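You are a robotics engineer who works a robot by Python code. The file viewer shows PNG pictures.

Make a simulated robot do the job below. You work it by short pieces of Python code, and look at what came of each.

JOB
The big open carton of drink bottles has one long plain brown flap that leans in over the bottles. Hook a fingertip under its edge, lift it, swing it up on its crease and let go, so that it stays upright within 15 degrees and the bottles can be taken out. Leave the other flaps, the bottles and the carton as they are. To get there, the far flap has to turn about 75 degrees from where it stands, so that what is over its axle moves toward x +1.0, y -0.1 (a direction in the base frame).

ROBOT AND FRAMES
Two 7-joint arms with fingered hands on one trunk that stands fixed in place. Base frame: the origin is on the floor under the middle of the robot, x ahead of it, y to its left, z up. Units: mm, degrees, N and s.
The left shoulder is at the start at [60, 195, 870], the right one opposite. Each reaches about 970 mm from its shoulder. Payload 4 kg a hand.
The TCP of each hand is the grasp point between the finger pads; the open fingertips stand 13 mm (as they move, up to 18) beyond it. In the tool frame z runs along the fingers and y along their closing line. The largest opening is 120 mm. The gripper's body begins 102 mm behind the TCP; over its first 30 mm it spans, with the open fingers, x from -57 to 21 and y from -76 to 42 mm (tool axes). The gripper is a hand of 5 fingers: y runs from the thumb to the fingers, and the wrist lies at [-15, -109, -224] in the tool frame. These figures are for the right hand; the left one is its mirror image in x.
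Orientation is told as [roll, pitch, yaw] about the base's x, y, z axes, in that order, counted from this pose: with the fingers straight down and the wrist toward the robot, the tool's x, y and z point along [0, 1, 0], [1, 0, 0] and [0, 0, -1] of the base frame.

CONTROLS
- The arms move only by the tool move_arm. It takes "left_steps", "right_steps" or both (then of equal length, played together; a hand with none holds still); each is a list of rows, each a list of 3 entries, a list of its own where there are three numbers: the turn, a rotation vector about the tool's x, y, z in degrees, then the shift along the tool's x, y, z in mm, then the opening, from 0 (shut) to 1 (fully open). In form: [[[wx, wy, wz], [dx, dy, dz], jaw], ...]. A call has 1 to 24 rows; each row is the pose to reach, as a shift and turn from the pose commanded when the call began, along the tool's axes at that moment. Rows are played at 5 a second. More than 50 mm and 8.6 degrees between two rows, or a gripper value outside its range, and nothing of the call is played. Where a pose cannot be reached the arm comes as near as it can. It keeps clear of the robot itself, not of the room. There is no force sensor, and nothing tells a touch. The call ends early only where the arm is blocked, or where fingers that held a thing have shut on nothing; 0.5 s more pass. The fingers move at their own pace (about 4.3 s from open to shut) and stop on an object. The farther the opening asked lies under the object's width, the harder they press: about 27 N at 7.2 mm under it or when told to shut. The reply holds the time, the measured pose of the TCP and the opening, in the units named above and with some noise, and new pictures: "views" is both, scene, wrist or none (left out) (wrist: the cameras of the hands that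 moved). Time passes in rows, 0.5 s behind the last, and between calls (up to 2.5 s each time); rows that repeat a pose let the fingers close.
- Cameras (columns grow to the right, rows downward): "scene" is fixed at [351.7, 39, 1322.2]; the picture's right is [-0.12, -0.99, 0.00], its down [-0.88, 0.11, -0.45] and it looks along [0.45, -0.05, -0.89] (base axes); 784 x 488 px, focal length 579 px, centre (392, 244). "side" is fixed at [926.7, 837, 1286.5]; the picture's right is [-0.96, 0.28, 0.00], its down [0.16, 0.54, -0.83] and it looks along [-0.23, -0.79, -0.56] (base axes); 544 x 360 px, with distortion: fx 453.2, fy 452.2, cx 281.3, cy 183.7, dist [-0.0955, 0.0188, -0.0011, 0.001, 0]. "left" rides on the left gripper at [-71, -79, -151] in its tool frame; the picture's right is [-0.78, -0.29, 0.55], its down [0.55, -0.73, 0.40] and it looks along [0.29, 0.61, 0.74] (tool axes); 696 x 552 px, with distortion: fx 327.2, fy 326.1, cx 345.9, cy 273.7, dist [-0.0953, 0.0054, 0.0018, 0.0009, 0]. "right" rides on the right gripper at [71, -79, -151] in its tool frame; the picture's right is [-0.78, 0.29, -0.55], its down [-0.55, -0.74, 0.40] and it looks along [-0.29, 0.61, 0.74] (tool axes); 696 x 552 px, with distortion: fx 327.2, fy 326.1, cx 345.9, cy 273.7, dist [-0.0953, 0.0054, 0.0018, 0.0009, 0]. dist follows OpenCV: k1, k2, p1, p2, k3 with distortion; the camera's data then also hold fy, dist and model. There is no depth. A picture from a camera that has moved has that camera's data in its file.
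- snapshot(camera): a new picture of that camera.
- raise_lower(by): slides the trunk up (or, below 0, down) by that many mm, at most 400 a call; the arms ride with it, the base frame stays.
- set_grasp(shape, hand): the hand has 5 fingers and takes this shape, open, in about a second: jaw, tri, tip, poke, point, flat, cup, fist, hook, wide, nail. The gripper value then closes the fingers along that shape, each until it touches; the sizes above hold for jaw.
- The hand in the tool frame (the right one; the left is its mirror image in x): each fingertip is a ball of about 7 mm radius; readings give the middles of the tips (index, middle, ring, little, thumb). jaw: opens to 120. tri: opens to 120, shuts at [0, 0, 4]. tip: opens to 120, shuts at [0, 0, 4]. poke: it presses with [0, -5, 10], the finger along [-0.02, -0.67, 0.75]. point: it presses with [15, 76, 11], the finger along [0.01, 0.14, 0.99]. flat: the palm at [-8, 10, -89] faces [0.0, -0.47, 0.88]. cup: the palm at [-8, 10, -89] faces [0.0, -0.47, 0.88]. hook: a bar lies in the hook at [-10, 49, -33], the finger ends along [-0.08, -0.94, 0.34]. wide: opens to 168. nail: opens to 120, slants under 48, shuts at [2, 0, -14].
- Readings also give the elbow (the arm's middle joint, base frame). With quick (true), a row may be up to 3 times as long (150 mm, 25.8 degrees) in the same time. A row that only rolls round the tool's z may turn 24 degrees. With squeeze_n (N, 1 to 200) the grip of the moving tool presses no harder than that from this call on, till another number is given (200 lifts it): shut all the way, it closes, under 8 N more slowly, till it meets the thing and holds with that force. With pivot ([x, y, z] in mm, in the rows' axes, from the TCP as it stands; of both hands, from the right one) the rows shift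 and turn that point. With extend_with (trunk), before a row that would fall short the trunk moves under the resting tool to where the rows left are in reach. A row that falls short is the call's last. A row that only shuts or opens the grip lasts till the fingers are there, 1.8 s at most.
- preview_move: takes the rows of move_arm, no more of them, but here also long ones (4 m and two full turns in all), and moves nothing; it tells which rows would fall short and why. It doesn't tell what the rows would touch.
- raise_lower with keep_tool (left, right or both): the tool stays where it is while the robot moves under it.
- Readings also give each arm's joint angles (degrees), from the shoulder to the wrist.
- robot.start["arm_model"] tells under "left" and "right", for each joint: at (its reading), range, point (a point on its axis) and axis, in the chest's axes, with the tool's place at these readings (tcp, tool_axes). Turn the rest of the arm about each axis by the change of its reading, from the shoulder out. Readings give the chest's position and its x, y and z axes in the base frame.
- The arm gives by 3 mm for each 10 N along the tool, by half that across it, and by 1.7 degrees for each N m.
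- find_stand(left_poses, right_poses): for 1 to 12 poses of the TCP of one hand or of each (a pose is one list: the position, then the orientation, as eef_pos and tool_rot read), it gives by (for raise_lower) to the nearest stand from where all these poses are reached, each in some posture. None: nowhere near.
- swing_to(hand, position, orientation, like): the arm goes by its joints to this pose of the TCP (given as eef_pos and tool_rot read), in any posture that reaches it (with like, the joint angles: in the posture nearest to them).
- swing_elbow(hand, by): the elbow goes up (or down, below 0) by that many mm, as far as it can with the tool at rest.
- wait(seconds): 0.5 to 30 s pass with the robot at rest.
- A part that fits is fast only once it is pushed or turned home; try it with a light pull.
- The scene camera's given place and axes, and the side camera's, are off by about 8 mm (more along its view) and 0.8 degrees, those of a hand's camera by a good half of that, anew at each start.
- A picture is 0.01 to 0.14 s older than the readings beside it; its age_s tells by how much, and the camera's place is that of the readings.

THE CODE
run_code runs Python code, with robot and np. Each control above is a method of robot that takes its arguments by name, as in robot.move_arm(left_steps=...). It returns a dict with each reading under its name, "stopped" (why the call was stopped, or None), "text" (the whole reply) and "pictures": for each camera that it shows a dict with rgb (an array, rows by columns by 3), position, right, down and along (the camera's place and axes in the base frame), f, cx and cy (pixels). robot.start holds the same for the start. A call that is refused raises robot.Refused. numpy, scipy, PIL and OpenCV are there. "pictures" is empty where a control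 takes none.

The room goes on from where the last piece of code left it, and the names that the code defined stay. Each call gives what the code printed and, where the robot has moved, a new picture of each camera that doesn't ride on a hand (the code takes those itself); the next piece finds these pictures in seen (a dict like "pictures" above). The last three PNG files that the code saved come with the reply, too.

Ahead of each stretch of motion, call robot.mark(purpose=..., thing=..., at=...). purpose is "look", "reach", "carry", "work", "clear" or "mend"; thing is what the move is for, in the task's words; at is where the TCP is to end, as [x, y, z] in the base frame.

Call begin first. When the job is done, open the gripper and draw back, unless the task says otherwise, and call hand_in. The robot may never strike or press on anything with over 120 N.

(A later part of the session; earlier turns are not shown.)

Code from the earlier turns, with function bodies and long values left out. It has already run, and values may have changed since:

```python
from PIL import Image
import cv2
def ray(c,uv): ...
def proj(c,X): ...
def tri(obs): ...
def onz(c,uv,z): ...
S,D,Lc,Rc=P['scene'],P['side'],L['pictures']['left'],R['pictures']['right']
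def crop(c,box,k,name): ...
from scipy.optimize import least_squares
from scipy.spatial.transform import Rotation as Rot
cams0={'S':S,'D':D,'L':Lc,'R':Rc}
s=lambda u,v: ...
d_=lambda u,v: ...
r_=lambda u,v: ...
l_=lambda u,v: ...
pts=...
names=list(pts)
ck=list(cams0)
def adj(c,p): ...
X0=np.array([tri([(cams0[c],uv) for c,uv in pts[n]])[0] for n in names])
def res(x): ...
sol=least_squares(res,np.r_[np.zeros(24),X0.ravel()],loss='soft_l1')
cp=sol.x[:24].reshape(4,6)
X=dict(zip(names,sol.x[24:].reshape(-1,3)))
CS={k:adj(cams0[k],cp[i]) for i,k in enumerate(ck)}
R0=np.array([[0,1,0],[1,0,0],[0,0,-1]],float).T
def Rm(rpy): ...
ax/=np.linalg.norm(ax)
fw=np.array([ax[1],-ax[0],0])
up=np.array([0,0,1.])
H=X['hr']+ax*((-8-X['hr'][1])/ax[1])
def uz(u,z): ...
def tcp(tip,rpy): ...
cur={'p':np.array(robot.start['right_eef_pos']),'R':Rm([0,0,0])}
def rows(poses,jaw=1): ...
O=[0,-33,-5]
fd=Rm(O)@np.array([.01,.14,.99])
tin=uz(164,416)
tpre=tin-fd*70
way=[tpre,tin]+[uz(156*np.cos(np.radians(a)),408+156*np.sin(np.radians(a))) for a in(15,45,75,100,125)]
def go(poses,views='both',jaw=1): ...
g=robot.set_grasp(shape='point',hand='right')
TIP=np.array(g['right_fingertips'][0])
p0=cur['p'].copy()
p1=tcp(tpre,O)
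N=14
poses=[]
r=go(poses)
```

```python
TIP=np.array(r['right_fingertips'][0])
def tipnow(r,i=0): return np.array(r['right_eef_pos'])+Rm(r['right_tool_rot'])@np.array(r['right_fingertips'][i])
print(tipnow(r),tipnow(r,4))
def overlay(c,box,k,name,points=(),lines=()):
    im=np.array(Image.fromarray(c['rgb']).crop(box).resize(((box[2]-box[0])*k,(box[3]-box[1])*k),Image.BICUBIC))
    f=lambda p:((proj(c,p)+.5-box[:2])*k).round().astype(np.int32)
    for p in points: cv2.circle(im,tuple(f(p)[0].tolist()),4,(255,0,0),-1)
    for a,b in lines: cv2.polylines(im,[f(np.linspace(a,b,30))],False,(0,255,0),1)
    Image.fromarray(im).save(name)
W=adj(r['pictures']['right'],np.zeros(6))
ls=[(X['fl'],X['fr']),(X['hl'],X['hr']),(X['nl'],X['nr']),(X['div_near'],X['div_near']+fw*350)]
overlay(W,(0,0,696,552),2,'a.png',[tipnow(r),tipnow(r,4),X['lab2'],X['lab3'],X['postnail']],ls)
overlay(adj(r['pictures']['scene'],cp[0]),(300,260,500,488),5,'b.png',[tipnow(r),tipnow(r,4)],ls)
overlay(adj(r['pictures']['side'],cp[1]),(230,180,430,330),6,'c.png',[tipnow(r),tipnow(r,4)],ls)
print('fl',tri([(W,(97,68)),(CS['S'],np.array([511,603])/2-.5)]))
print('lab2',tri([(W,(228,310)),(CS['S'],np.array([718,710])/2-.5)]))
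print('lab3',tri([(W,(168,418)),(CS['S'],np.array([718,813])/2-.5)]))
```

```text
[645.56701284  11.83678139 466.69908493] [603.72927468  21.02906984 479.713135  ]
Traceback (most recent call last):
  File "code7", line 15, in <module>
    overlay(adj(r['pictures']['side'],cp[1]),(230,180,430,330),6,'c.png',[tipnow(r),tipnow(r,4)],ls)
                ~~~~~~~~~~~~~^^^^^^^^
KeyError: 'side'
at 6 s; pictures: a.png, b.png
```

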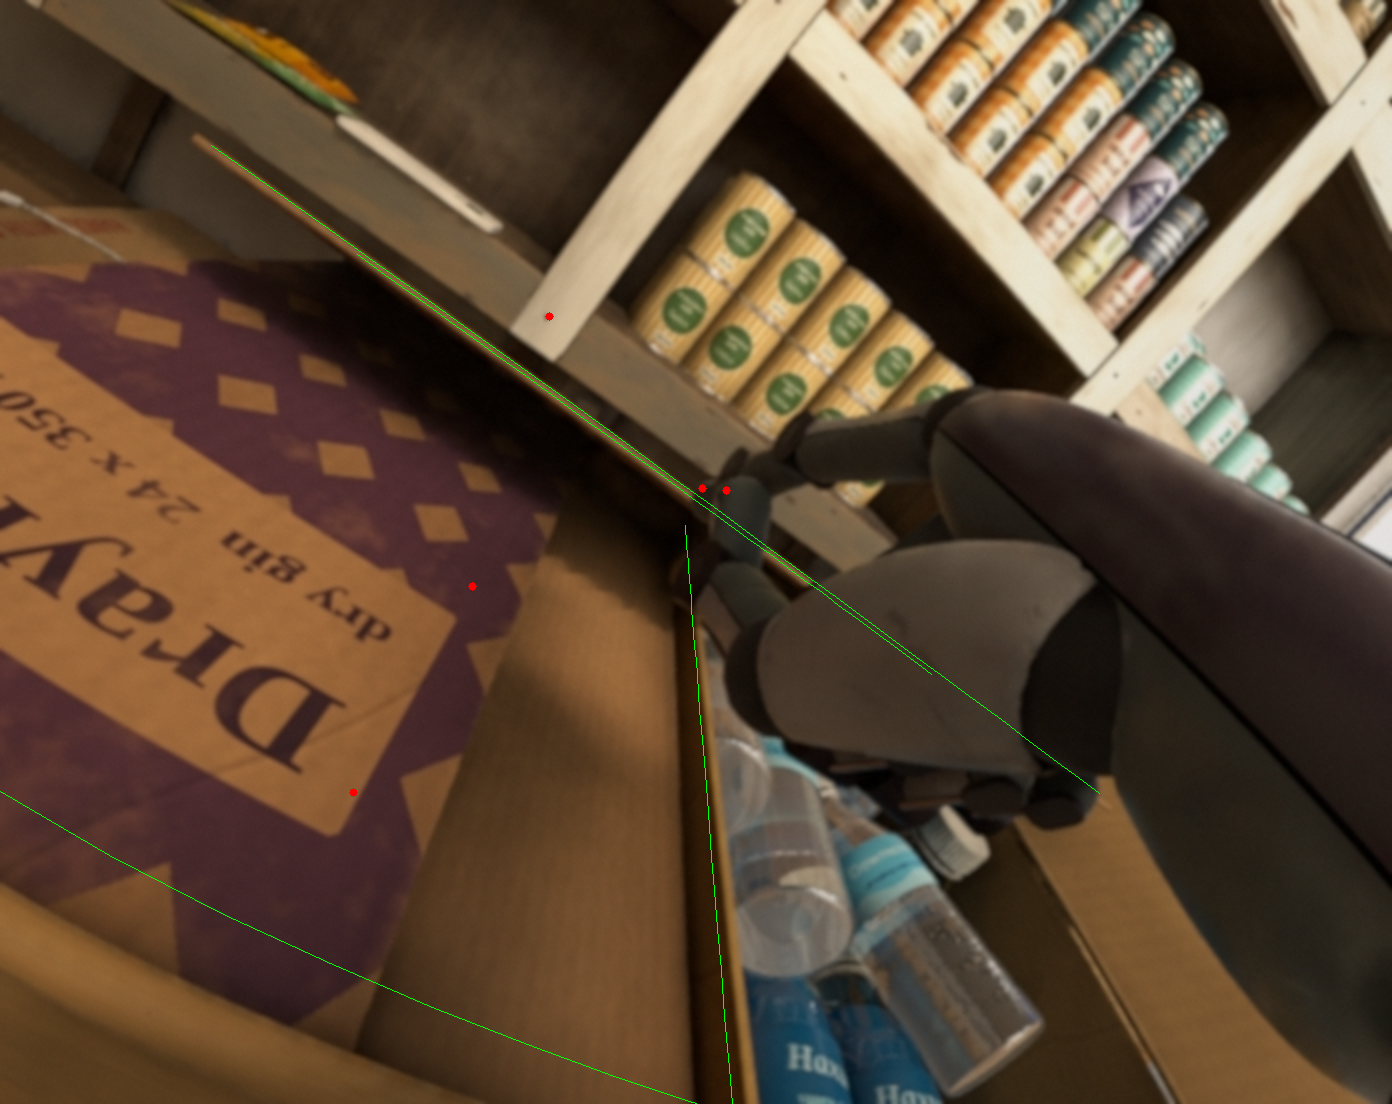

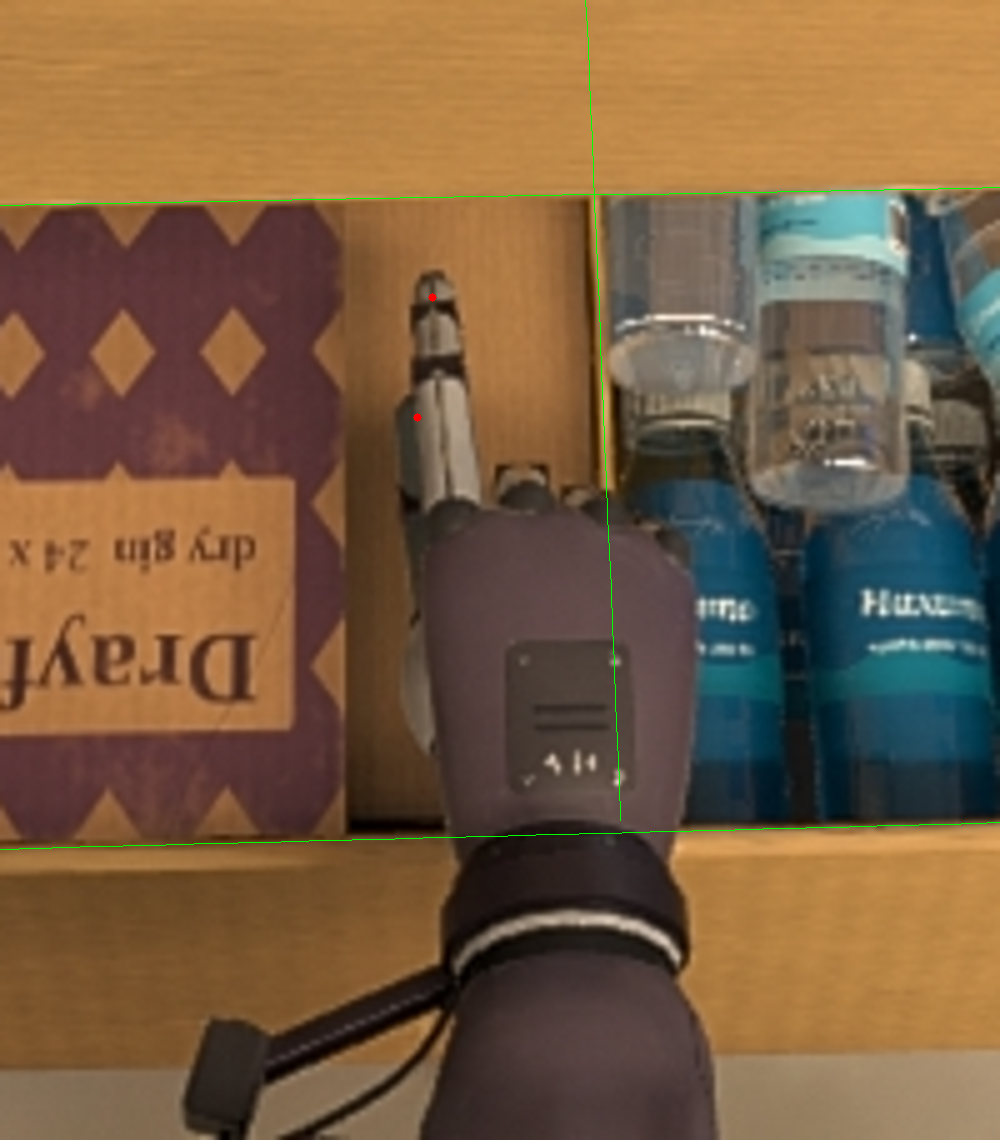

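```python
def wadj(r,c=None):
    c=c or r['pictures']['right'];Q=Rm(r['right_tool_rot'])@Rm([0,0,0]).T
    return adj(c,np.r_[Q@cp[3,:3],Q@cp[3,3:]])
W=wadj(r)
overlay(W,(0,0,696,552),2,'a.png',[tipnow(r),tipnow(r,4),X['lab2'],X['lab3'],X['postnail']],ls)
overlay(adj(seen['side'],cp[1]),(230,180,430,330),6,'c.png',[tipnow(r),tipnow(r,4)],ls)
print('fl',tri([(W,(97,68)),(CS['S'],np.array([511,603])/2-.5)]))
print('lab2',tri([(W,(228,310)),(CS['S'],np.array([718,710])/2-.5)]))
print('lab3',tri([(W,(168,418)),(CS['S'],np.array([718,813])/2-.5)]))
```

```text
fl (array([702.82243624, 216.00725044, 458.0071301 ]), [array([0.5, 0.3]), array([-0.2,  0.1])])
lab2 (array([612.15881732,  59.8853014 , 403.48248772]), [array([-1.2, -1. ]), array([0.5, 0.1])])
lab3 (array([529.96126176,  68.02322386, 405.35278484]), [array([-0.8, -0.7]), array([0.2, 0.1])])
at 6 s; pictures: a.png, c.png
```

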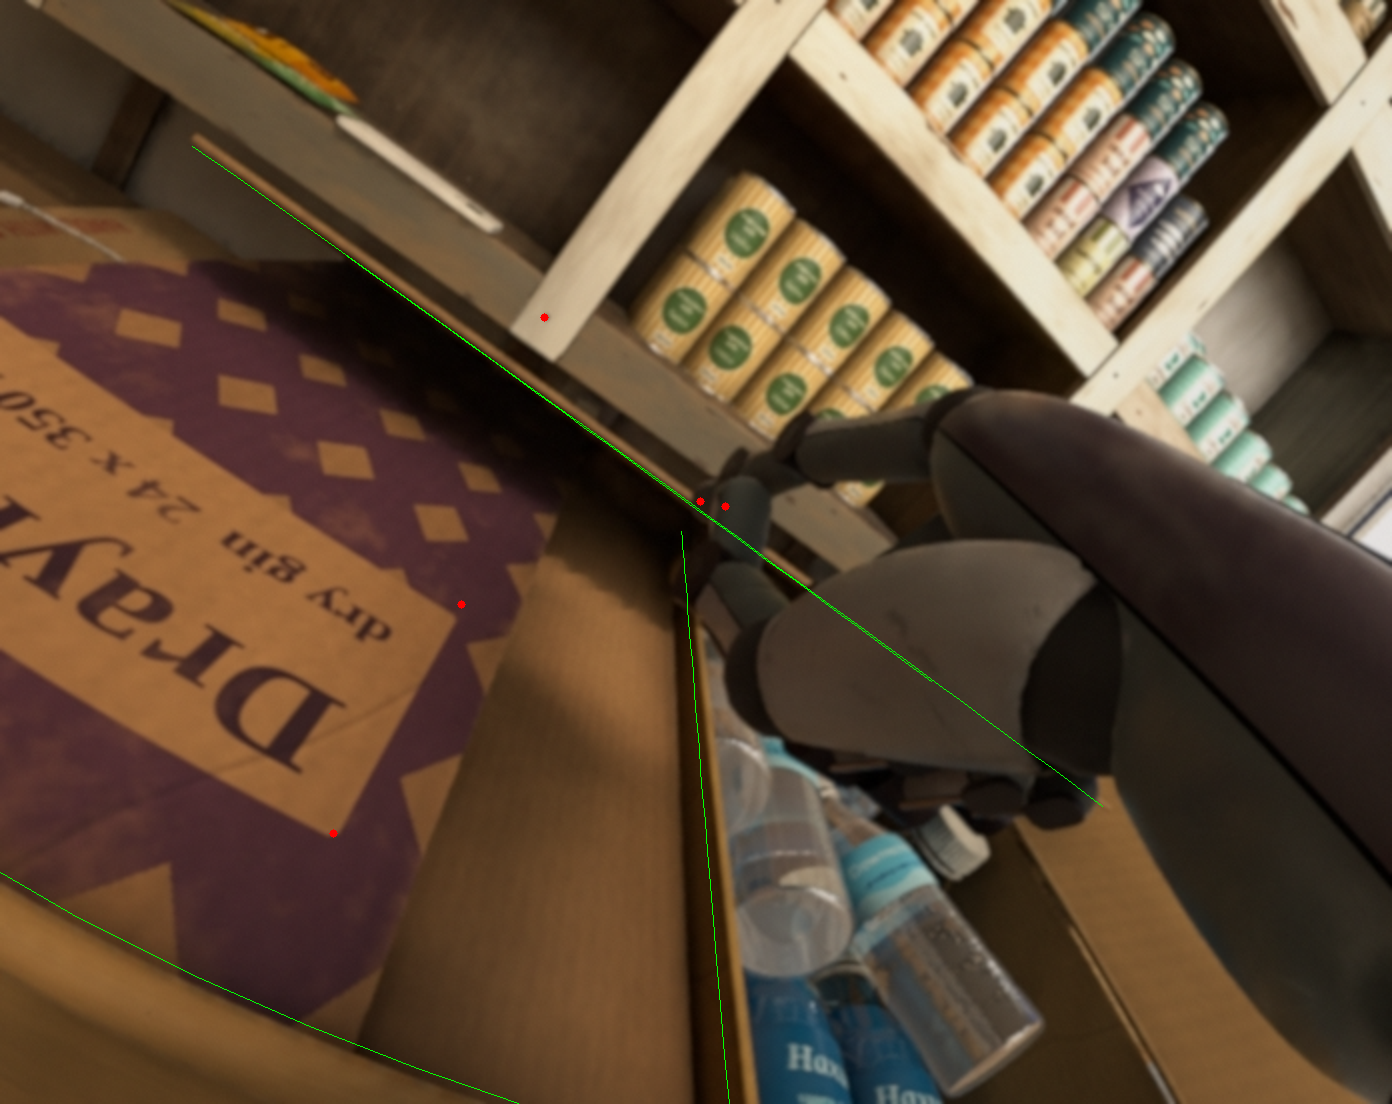

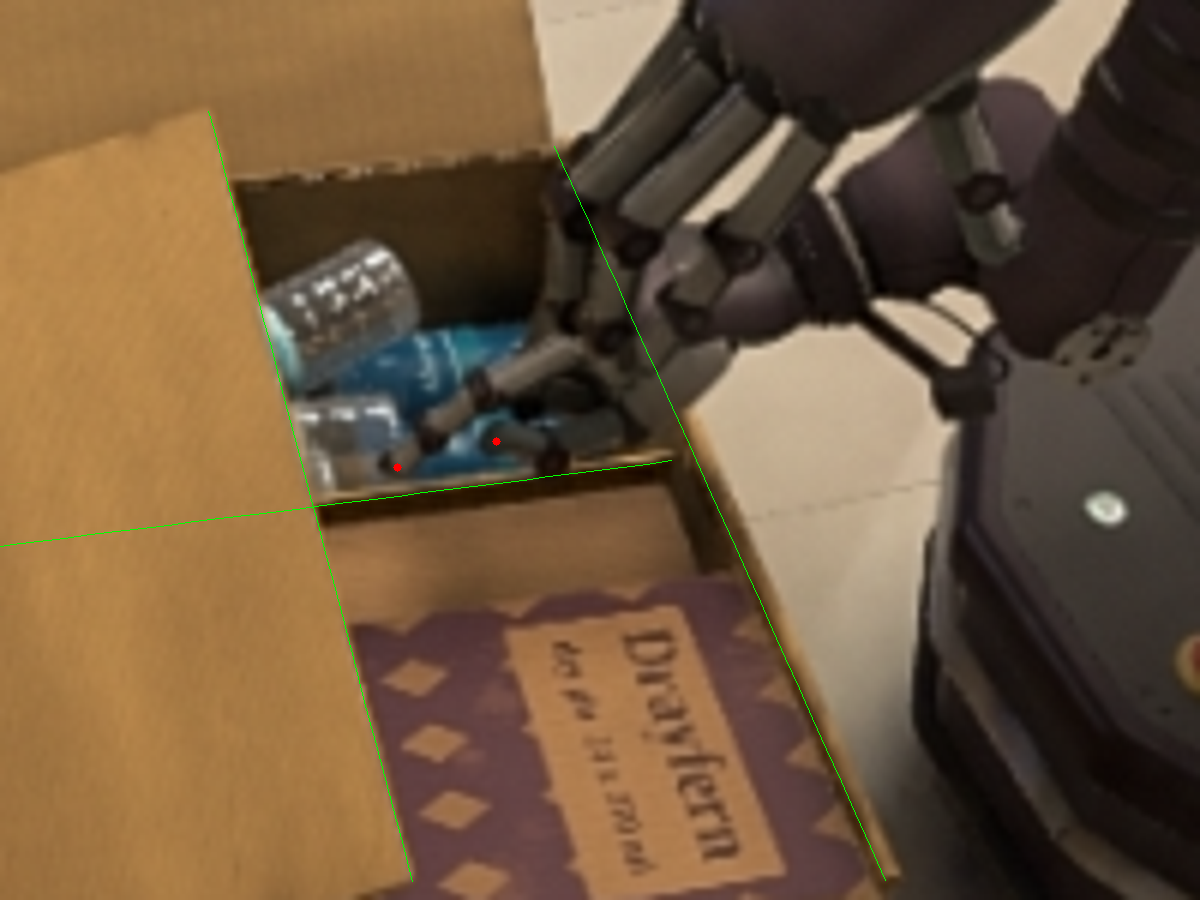

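```python
H=H-ax*4
tin=uz(160,419)
robot.mark(purpose='reach',thing='under the edge of the long brown flap',at=tcp(tin,O).round().tolist())
t0=cur['p']+cur['R']@TIP
c1=uz(186,422)
poses=[]
for t in(.16,.4,.65,.86,1):
    poses.append((tcp((1-t)**2*t0+2*t*(1-t)*c1+t*t*tin,O),Rm(O)))
r=go(poses)
print(tipnow(r),tin)
overlay(wadj(r),(0,0,696,552),2,'a.png',[tipnow(r)],ls[:1])
sd=robot.snapshot(camera='side')['pictures']['side']
overlay(adj(sd,cp[1]),(190,150,430,360),5,'c.png',[tipnow(r)],ls[:1])
```

```text
time_s: 7.2
left_eef_pos: [604.6, 262.8, 764.3]
left_tool_rot: [-0.1, 0.1, 0.0]
left_finger_gap: 119.8
left_shape: jaw
left_fingertips: [[-5.5, 66.4, 5.2], [11.0, 67.3, 5.4], [27.7, 68.3, 0.2], [42.9, 68.7, -17.8], [-0.4, -67.5, 1.9]]
left_joint angles: [-42.2, 24.0, -46.5, 114.1, -6.6, 11.4, 3.4]
left_elbow: [202.1, 213.5, 1194.9]
right_eef_pos: [631.7, -3.8, 385.5]
right_tool_rot: [-0.2, -32.7, -4.8]
right_finger_gap: 114.2
right_shape: point
right_fingertips: [[14.1, 74.2, 4.0], [-10.3, -11.2, -68.1], [-22.6, -12.5, -75.0], [-35.8, -11.7, -79.8], [19.7, 45.5, -29.9]]
right_joint angles: [-48.1, 103.7, -29.4, 84.8, 52.6, -52.9, 4.8]
right_elbow: [298.6, 67.4, 846.3]
right joints allow a turn about the tool's z of: [360.0, -290.0]
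trunk travel left (down, up): [-291.0, 299.0]
chest position: [2.5, 0.3, 869.8]
chest axes: [[1.0, 0.0, -0.002], [0.0, 1.0, -0.001], [0.002, 0.001, 1.0]]
[697.27966161   4.82864873 422.17839153] [697.72585432   4.06270939 419.        ]
at 7 s; pictures: scene, side, a.png, c.png
```

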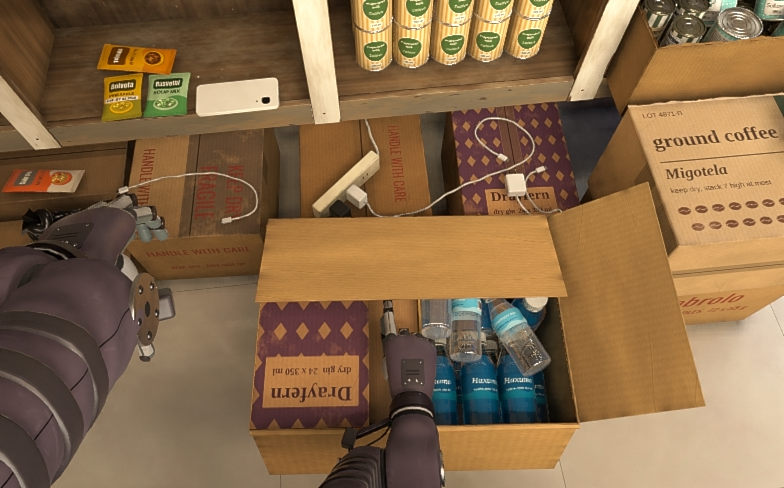

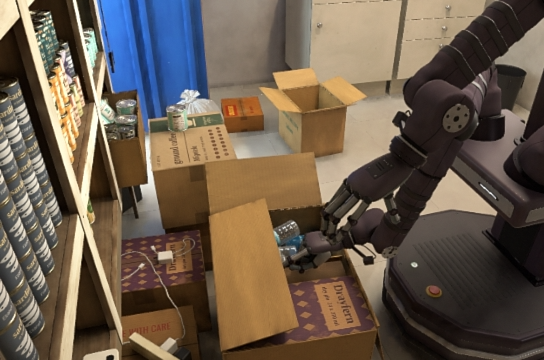

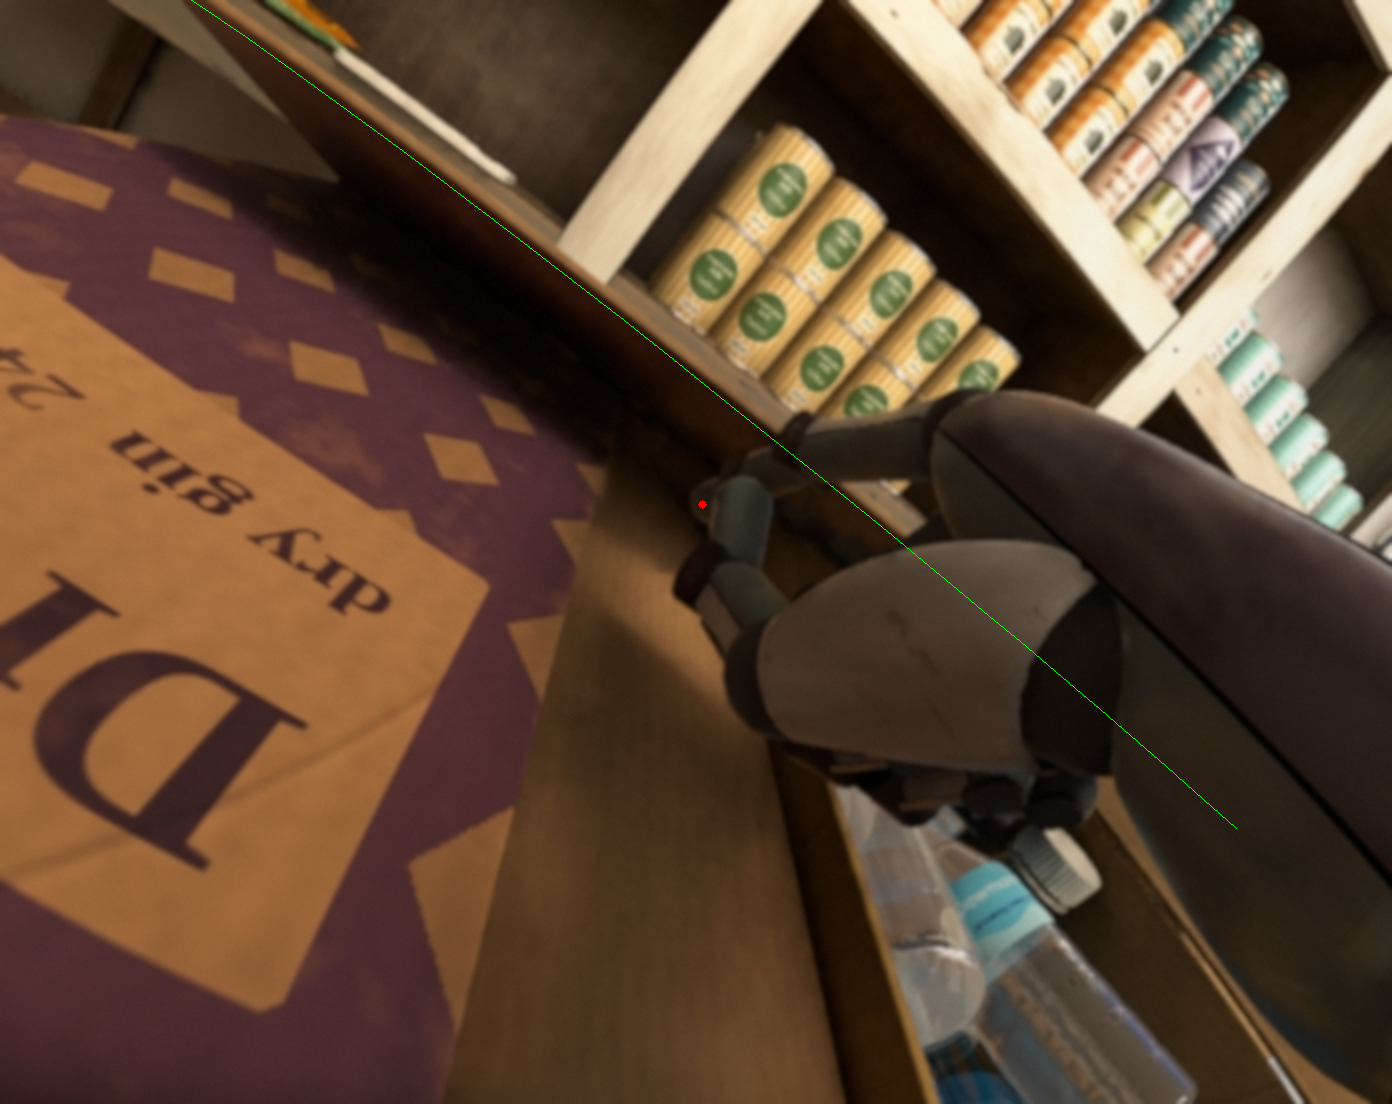

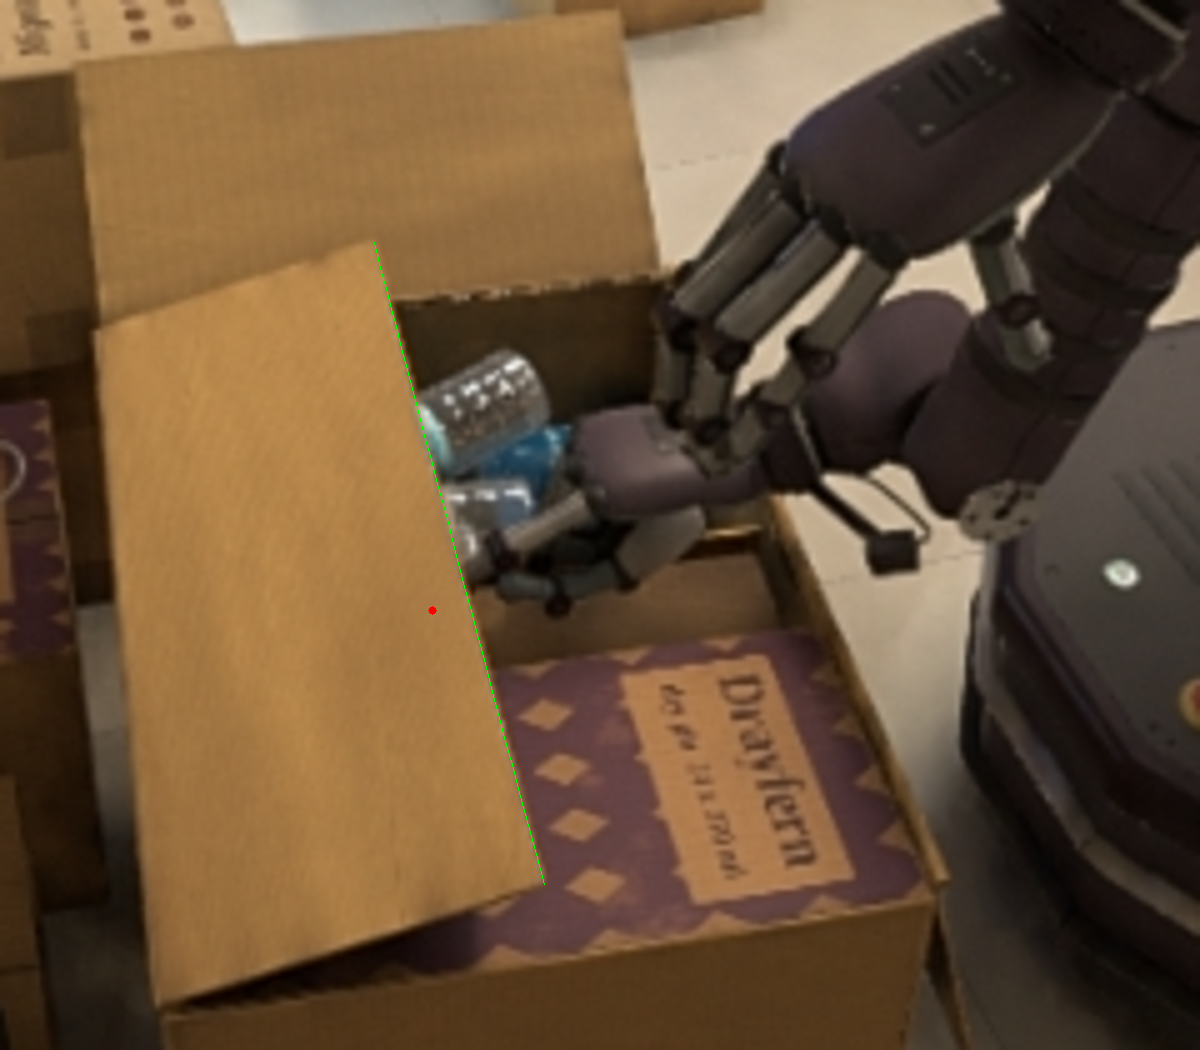

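```python
def arc(a,rad=156): return uz(rad*np.cos(np.radians(a)),408+rad*np.sin(np.radians(a)))
robot.mark(purpose='work',thing='long brown flap',at=tcp(arc(96),O).round().tolist())
angs=[7,11,16,22,29,36,43,50,57,64,71,78,84,89,93,96]
rads=[159,158,157]+[156]*13
r=go([(tcp(arc(a,q),O),Rm(O)) for a,q in zip(angs,rads)])
print(tipnow(r),arc(96))
HL=X['hl'].copy();HR=X['hr'].copy();HL[2]=HR[2]=409
def flap(a,w=181):
    v=-fw*w*np.cos(np.radians(a))+up*w*np.sin(np.radians(a))
    return [(HL,HL+v),(HL+v,HR+v),(HR+v,HR)]
def look(angles):
    ln=sum([flap(a) for a in angles],[])
    sd=robot.snapshot(camera='side')['pictures']['side'];sc=robot.snapshot(camera='scene')['pictures']['scene']
    overlay(adj(sd,cp[1]),(130,130,400,360),5,'c.png',[],ln)
    overlay(adj(sc,cp[0]),(200,60,720,488),3,'b.png',[],ln)
    return sd,sc
sd,sc=look([100])
overlay(wadj(r),(0,0,696,552),2,'a.png',[tipnow(r)],flap(100))
```

```text
time_s: 10.9
left_eef_pos: [604.7, 262.8, 764.3]
left_tool_rot: [-0.1, 0.1, 0.0]
left_finger_gap: 119.8
left_shape: jaw
left_fingertips: [[-5.5, 66.4, 5.2], [11.0, 67.3, 5.4], [27.7, 68.3, 0.2], [42.9, 68.7, -17.8], [-0.4, -67.5, 1.9]]
left_joint angles: [-42.4, 23.9, -46.6, 114.1, -6.7, 11.5, 3.5]
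left_elbow: [200.8, 211.6, 1195.0]
right_eef_pos: [808.2, -23.0, 526.8]
right_tool_rot: [-0.2, -32.7, -4.8]
right_finger_gap: 114.2
right_shape: point
right_fingertips: [[15.7, 75.7, 3.8], [-10.3, -11.2, -68.1], [-22.6, -12.5, -75.0], [-35.8, -11.7, -79.8], [19.7, 45.5, -29.9]]
right_joint angles: [-40.5, 91.0, -41.9, 68.4, 52.3, -27.9, -8.7]
right_elbow: [345.2, 13.8, 908.6]
right joints allow a turn about the tool's z of: [90.0, -140.0]
trunk travel left (down, up): [-291.0, 299.0]
chest position: [2.2, 1.1, 869.1]
chest axes: [[1.0, 0.0, -0.0024], [0.0, 1.0, -0.0009], [0.0024, 0.0009, 1.0]]
[875.0667812  -12.87311174 564.45235326] [873.14382864 -13.61482342 563.14541568]
at 11 s; pictures: scene, side, c.png, b.png, a.png
```

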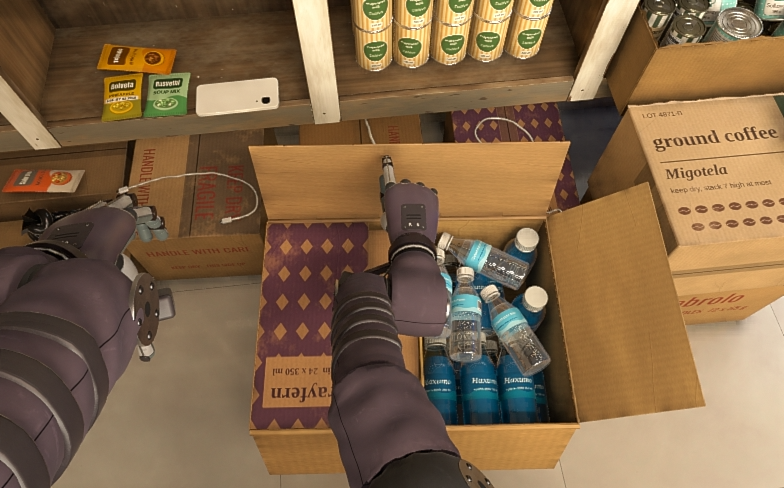

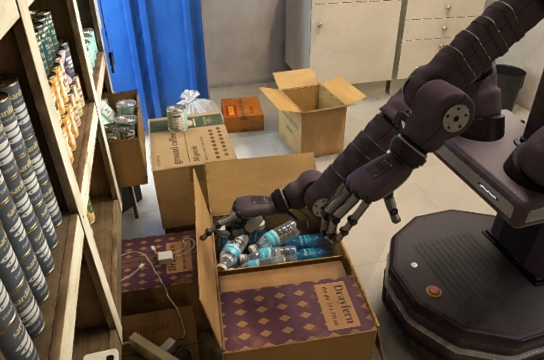

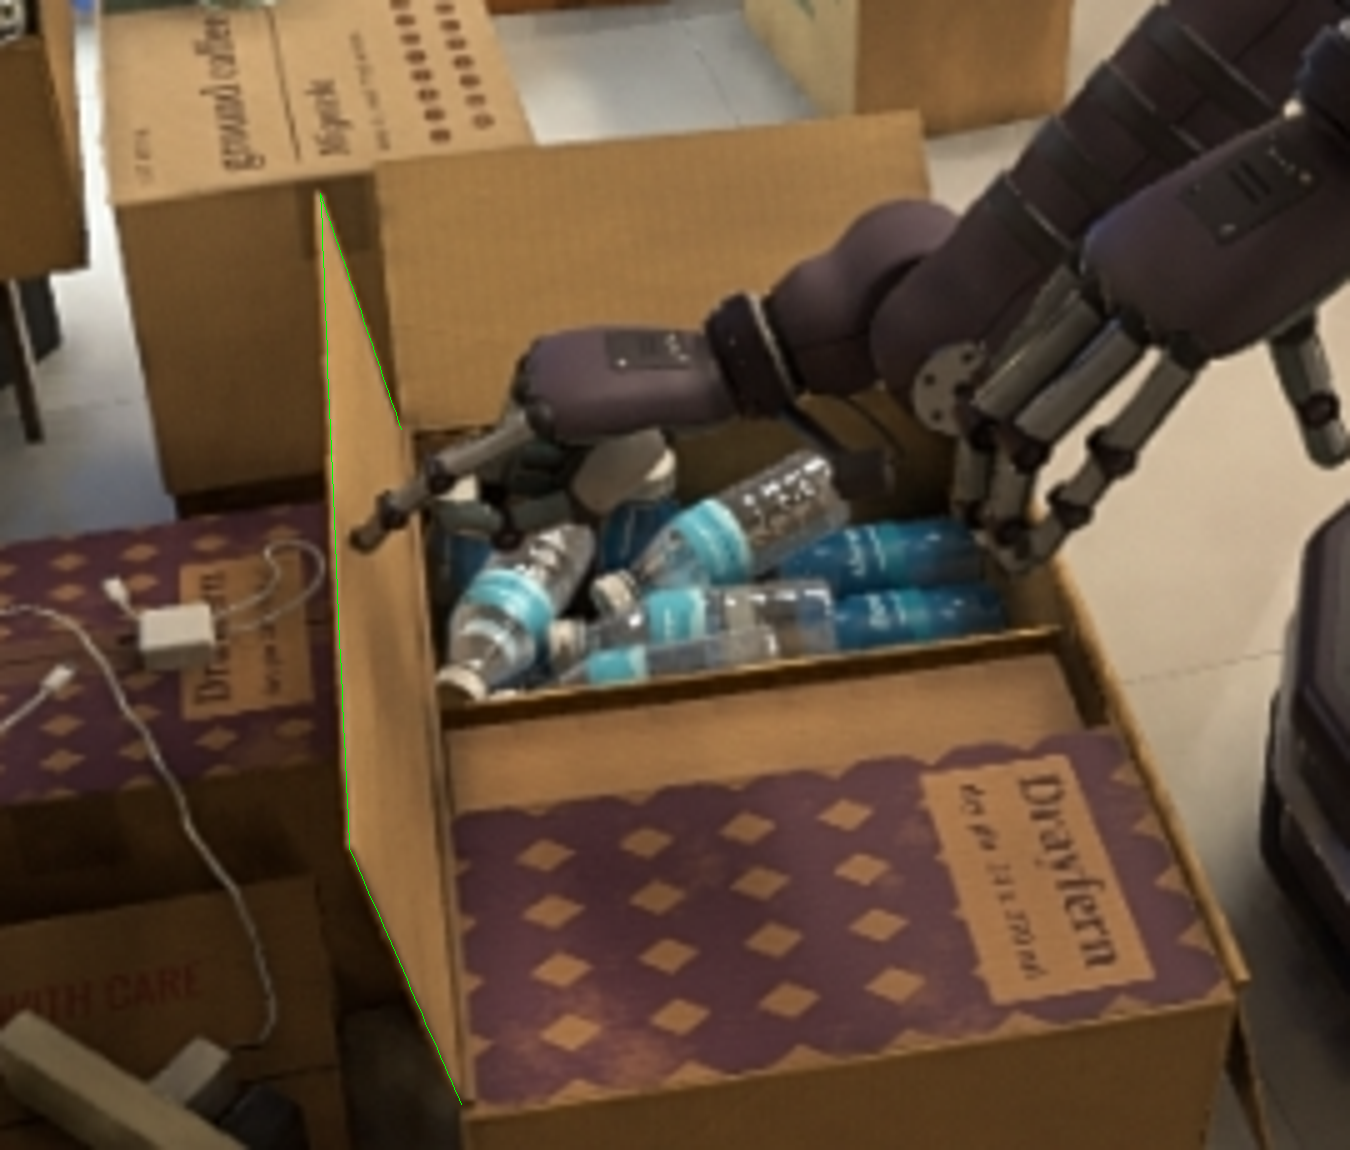

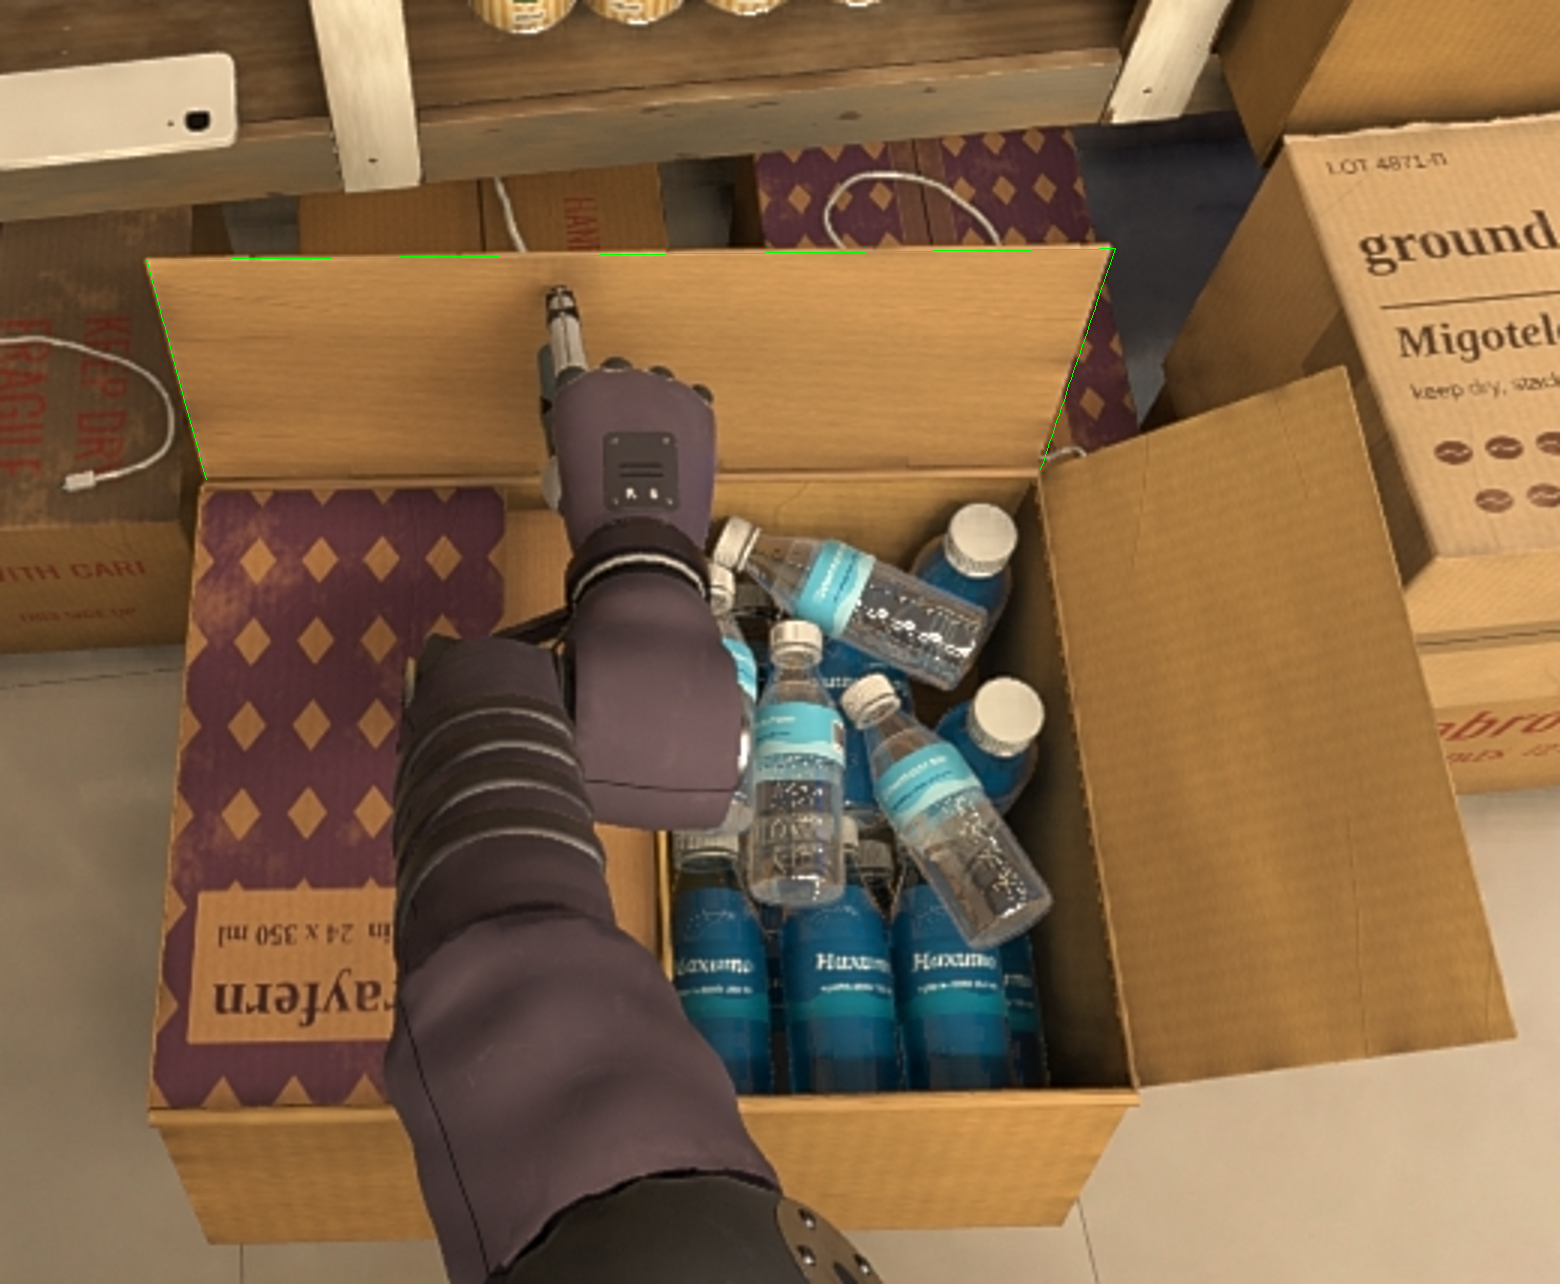

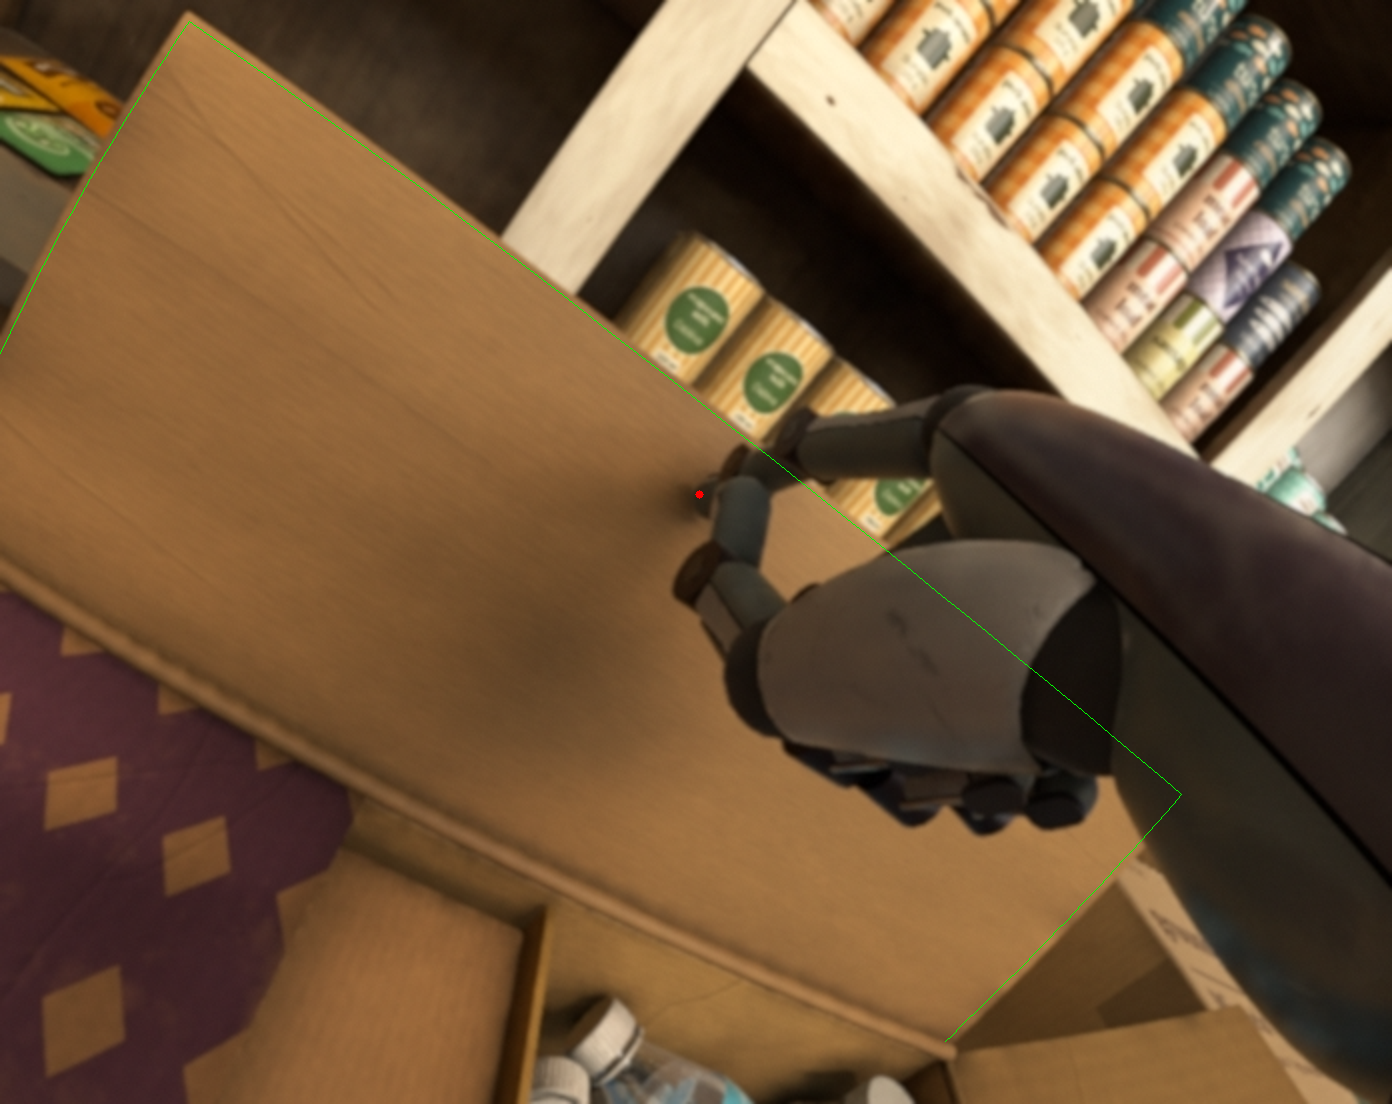

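```python
tb=uz(65,565)
robot.mark(purpose='clear',thing='long brown flap',at=tcp(tb,O).round().tolist())
t0=arc(96)
r=go([(tcp(t0+(tb-t0)*t,O),Rm(O)) for t in(.1,.25,.45,.67,.87,1)])
sd,sc=look([100,90,75])
```

```text
time_s: 12.6
left_eef_pos: [604.7, 262.8, 764.4]
left_tool_rot: [-0.1, 0.1, 0.0]
left_finger_gap: 119.8
left_shape: jaw
left_fingertips: [[-5.5, 66.4, 5.2], [11.0, 67.3, 5.4], [27.7, 68.3, 0.2], [42.9, 68.7, -17.8], [-0.4, -67.5, 1.9]]
left_joint angles: [-42.3, 23.9, -46.5, 114.0, -6.7, 11.5, 3.5]
left_elbow: [201.0, 219.2, 1195.8]
right_eef_pos: [726.9, -17.3, 531.1]
right_tool_rot: [-0.1, -32.8, -4.8]
right_finger_gap: 0.0
right_shape: point
right_fingertips: [[15.1, 75.3, 4.4], [-10.3, -11.2, -68.1], [-22.6, -12.5, -75.0], [-35.8, -11.7, -79.8], [19.7, 45.5, -29.9]]
right_joint angles: [-49.2, 86.6, -38.4, 87.9, 47.3, -38.2, 0.9]
right_elbow: [308.6, 44.5, 947.9]
right joints allow a turn about the tool's z of: [310.0, -360.0]
trunk travel left (down, up): [-291.0, 299.0]
chest position: [2.0, 1.1, 869.4]
chest axes: [[1.0, 0.0, -0.0021], [0.0, 1.0, -0.001], [0.0021, 0.001, 1.0]]
at 13 s; pictures: scene, side, c.png, b.png
```

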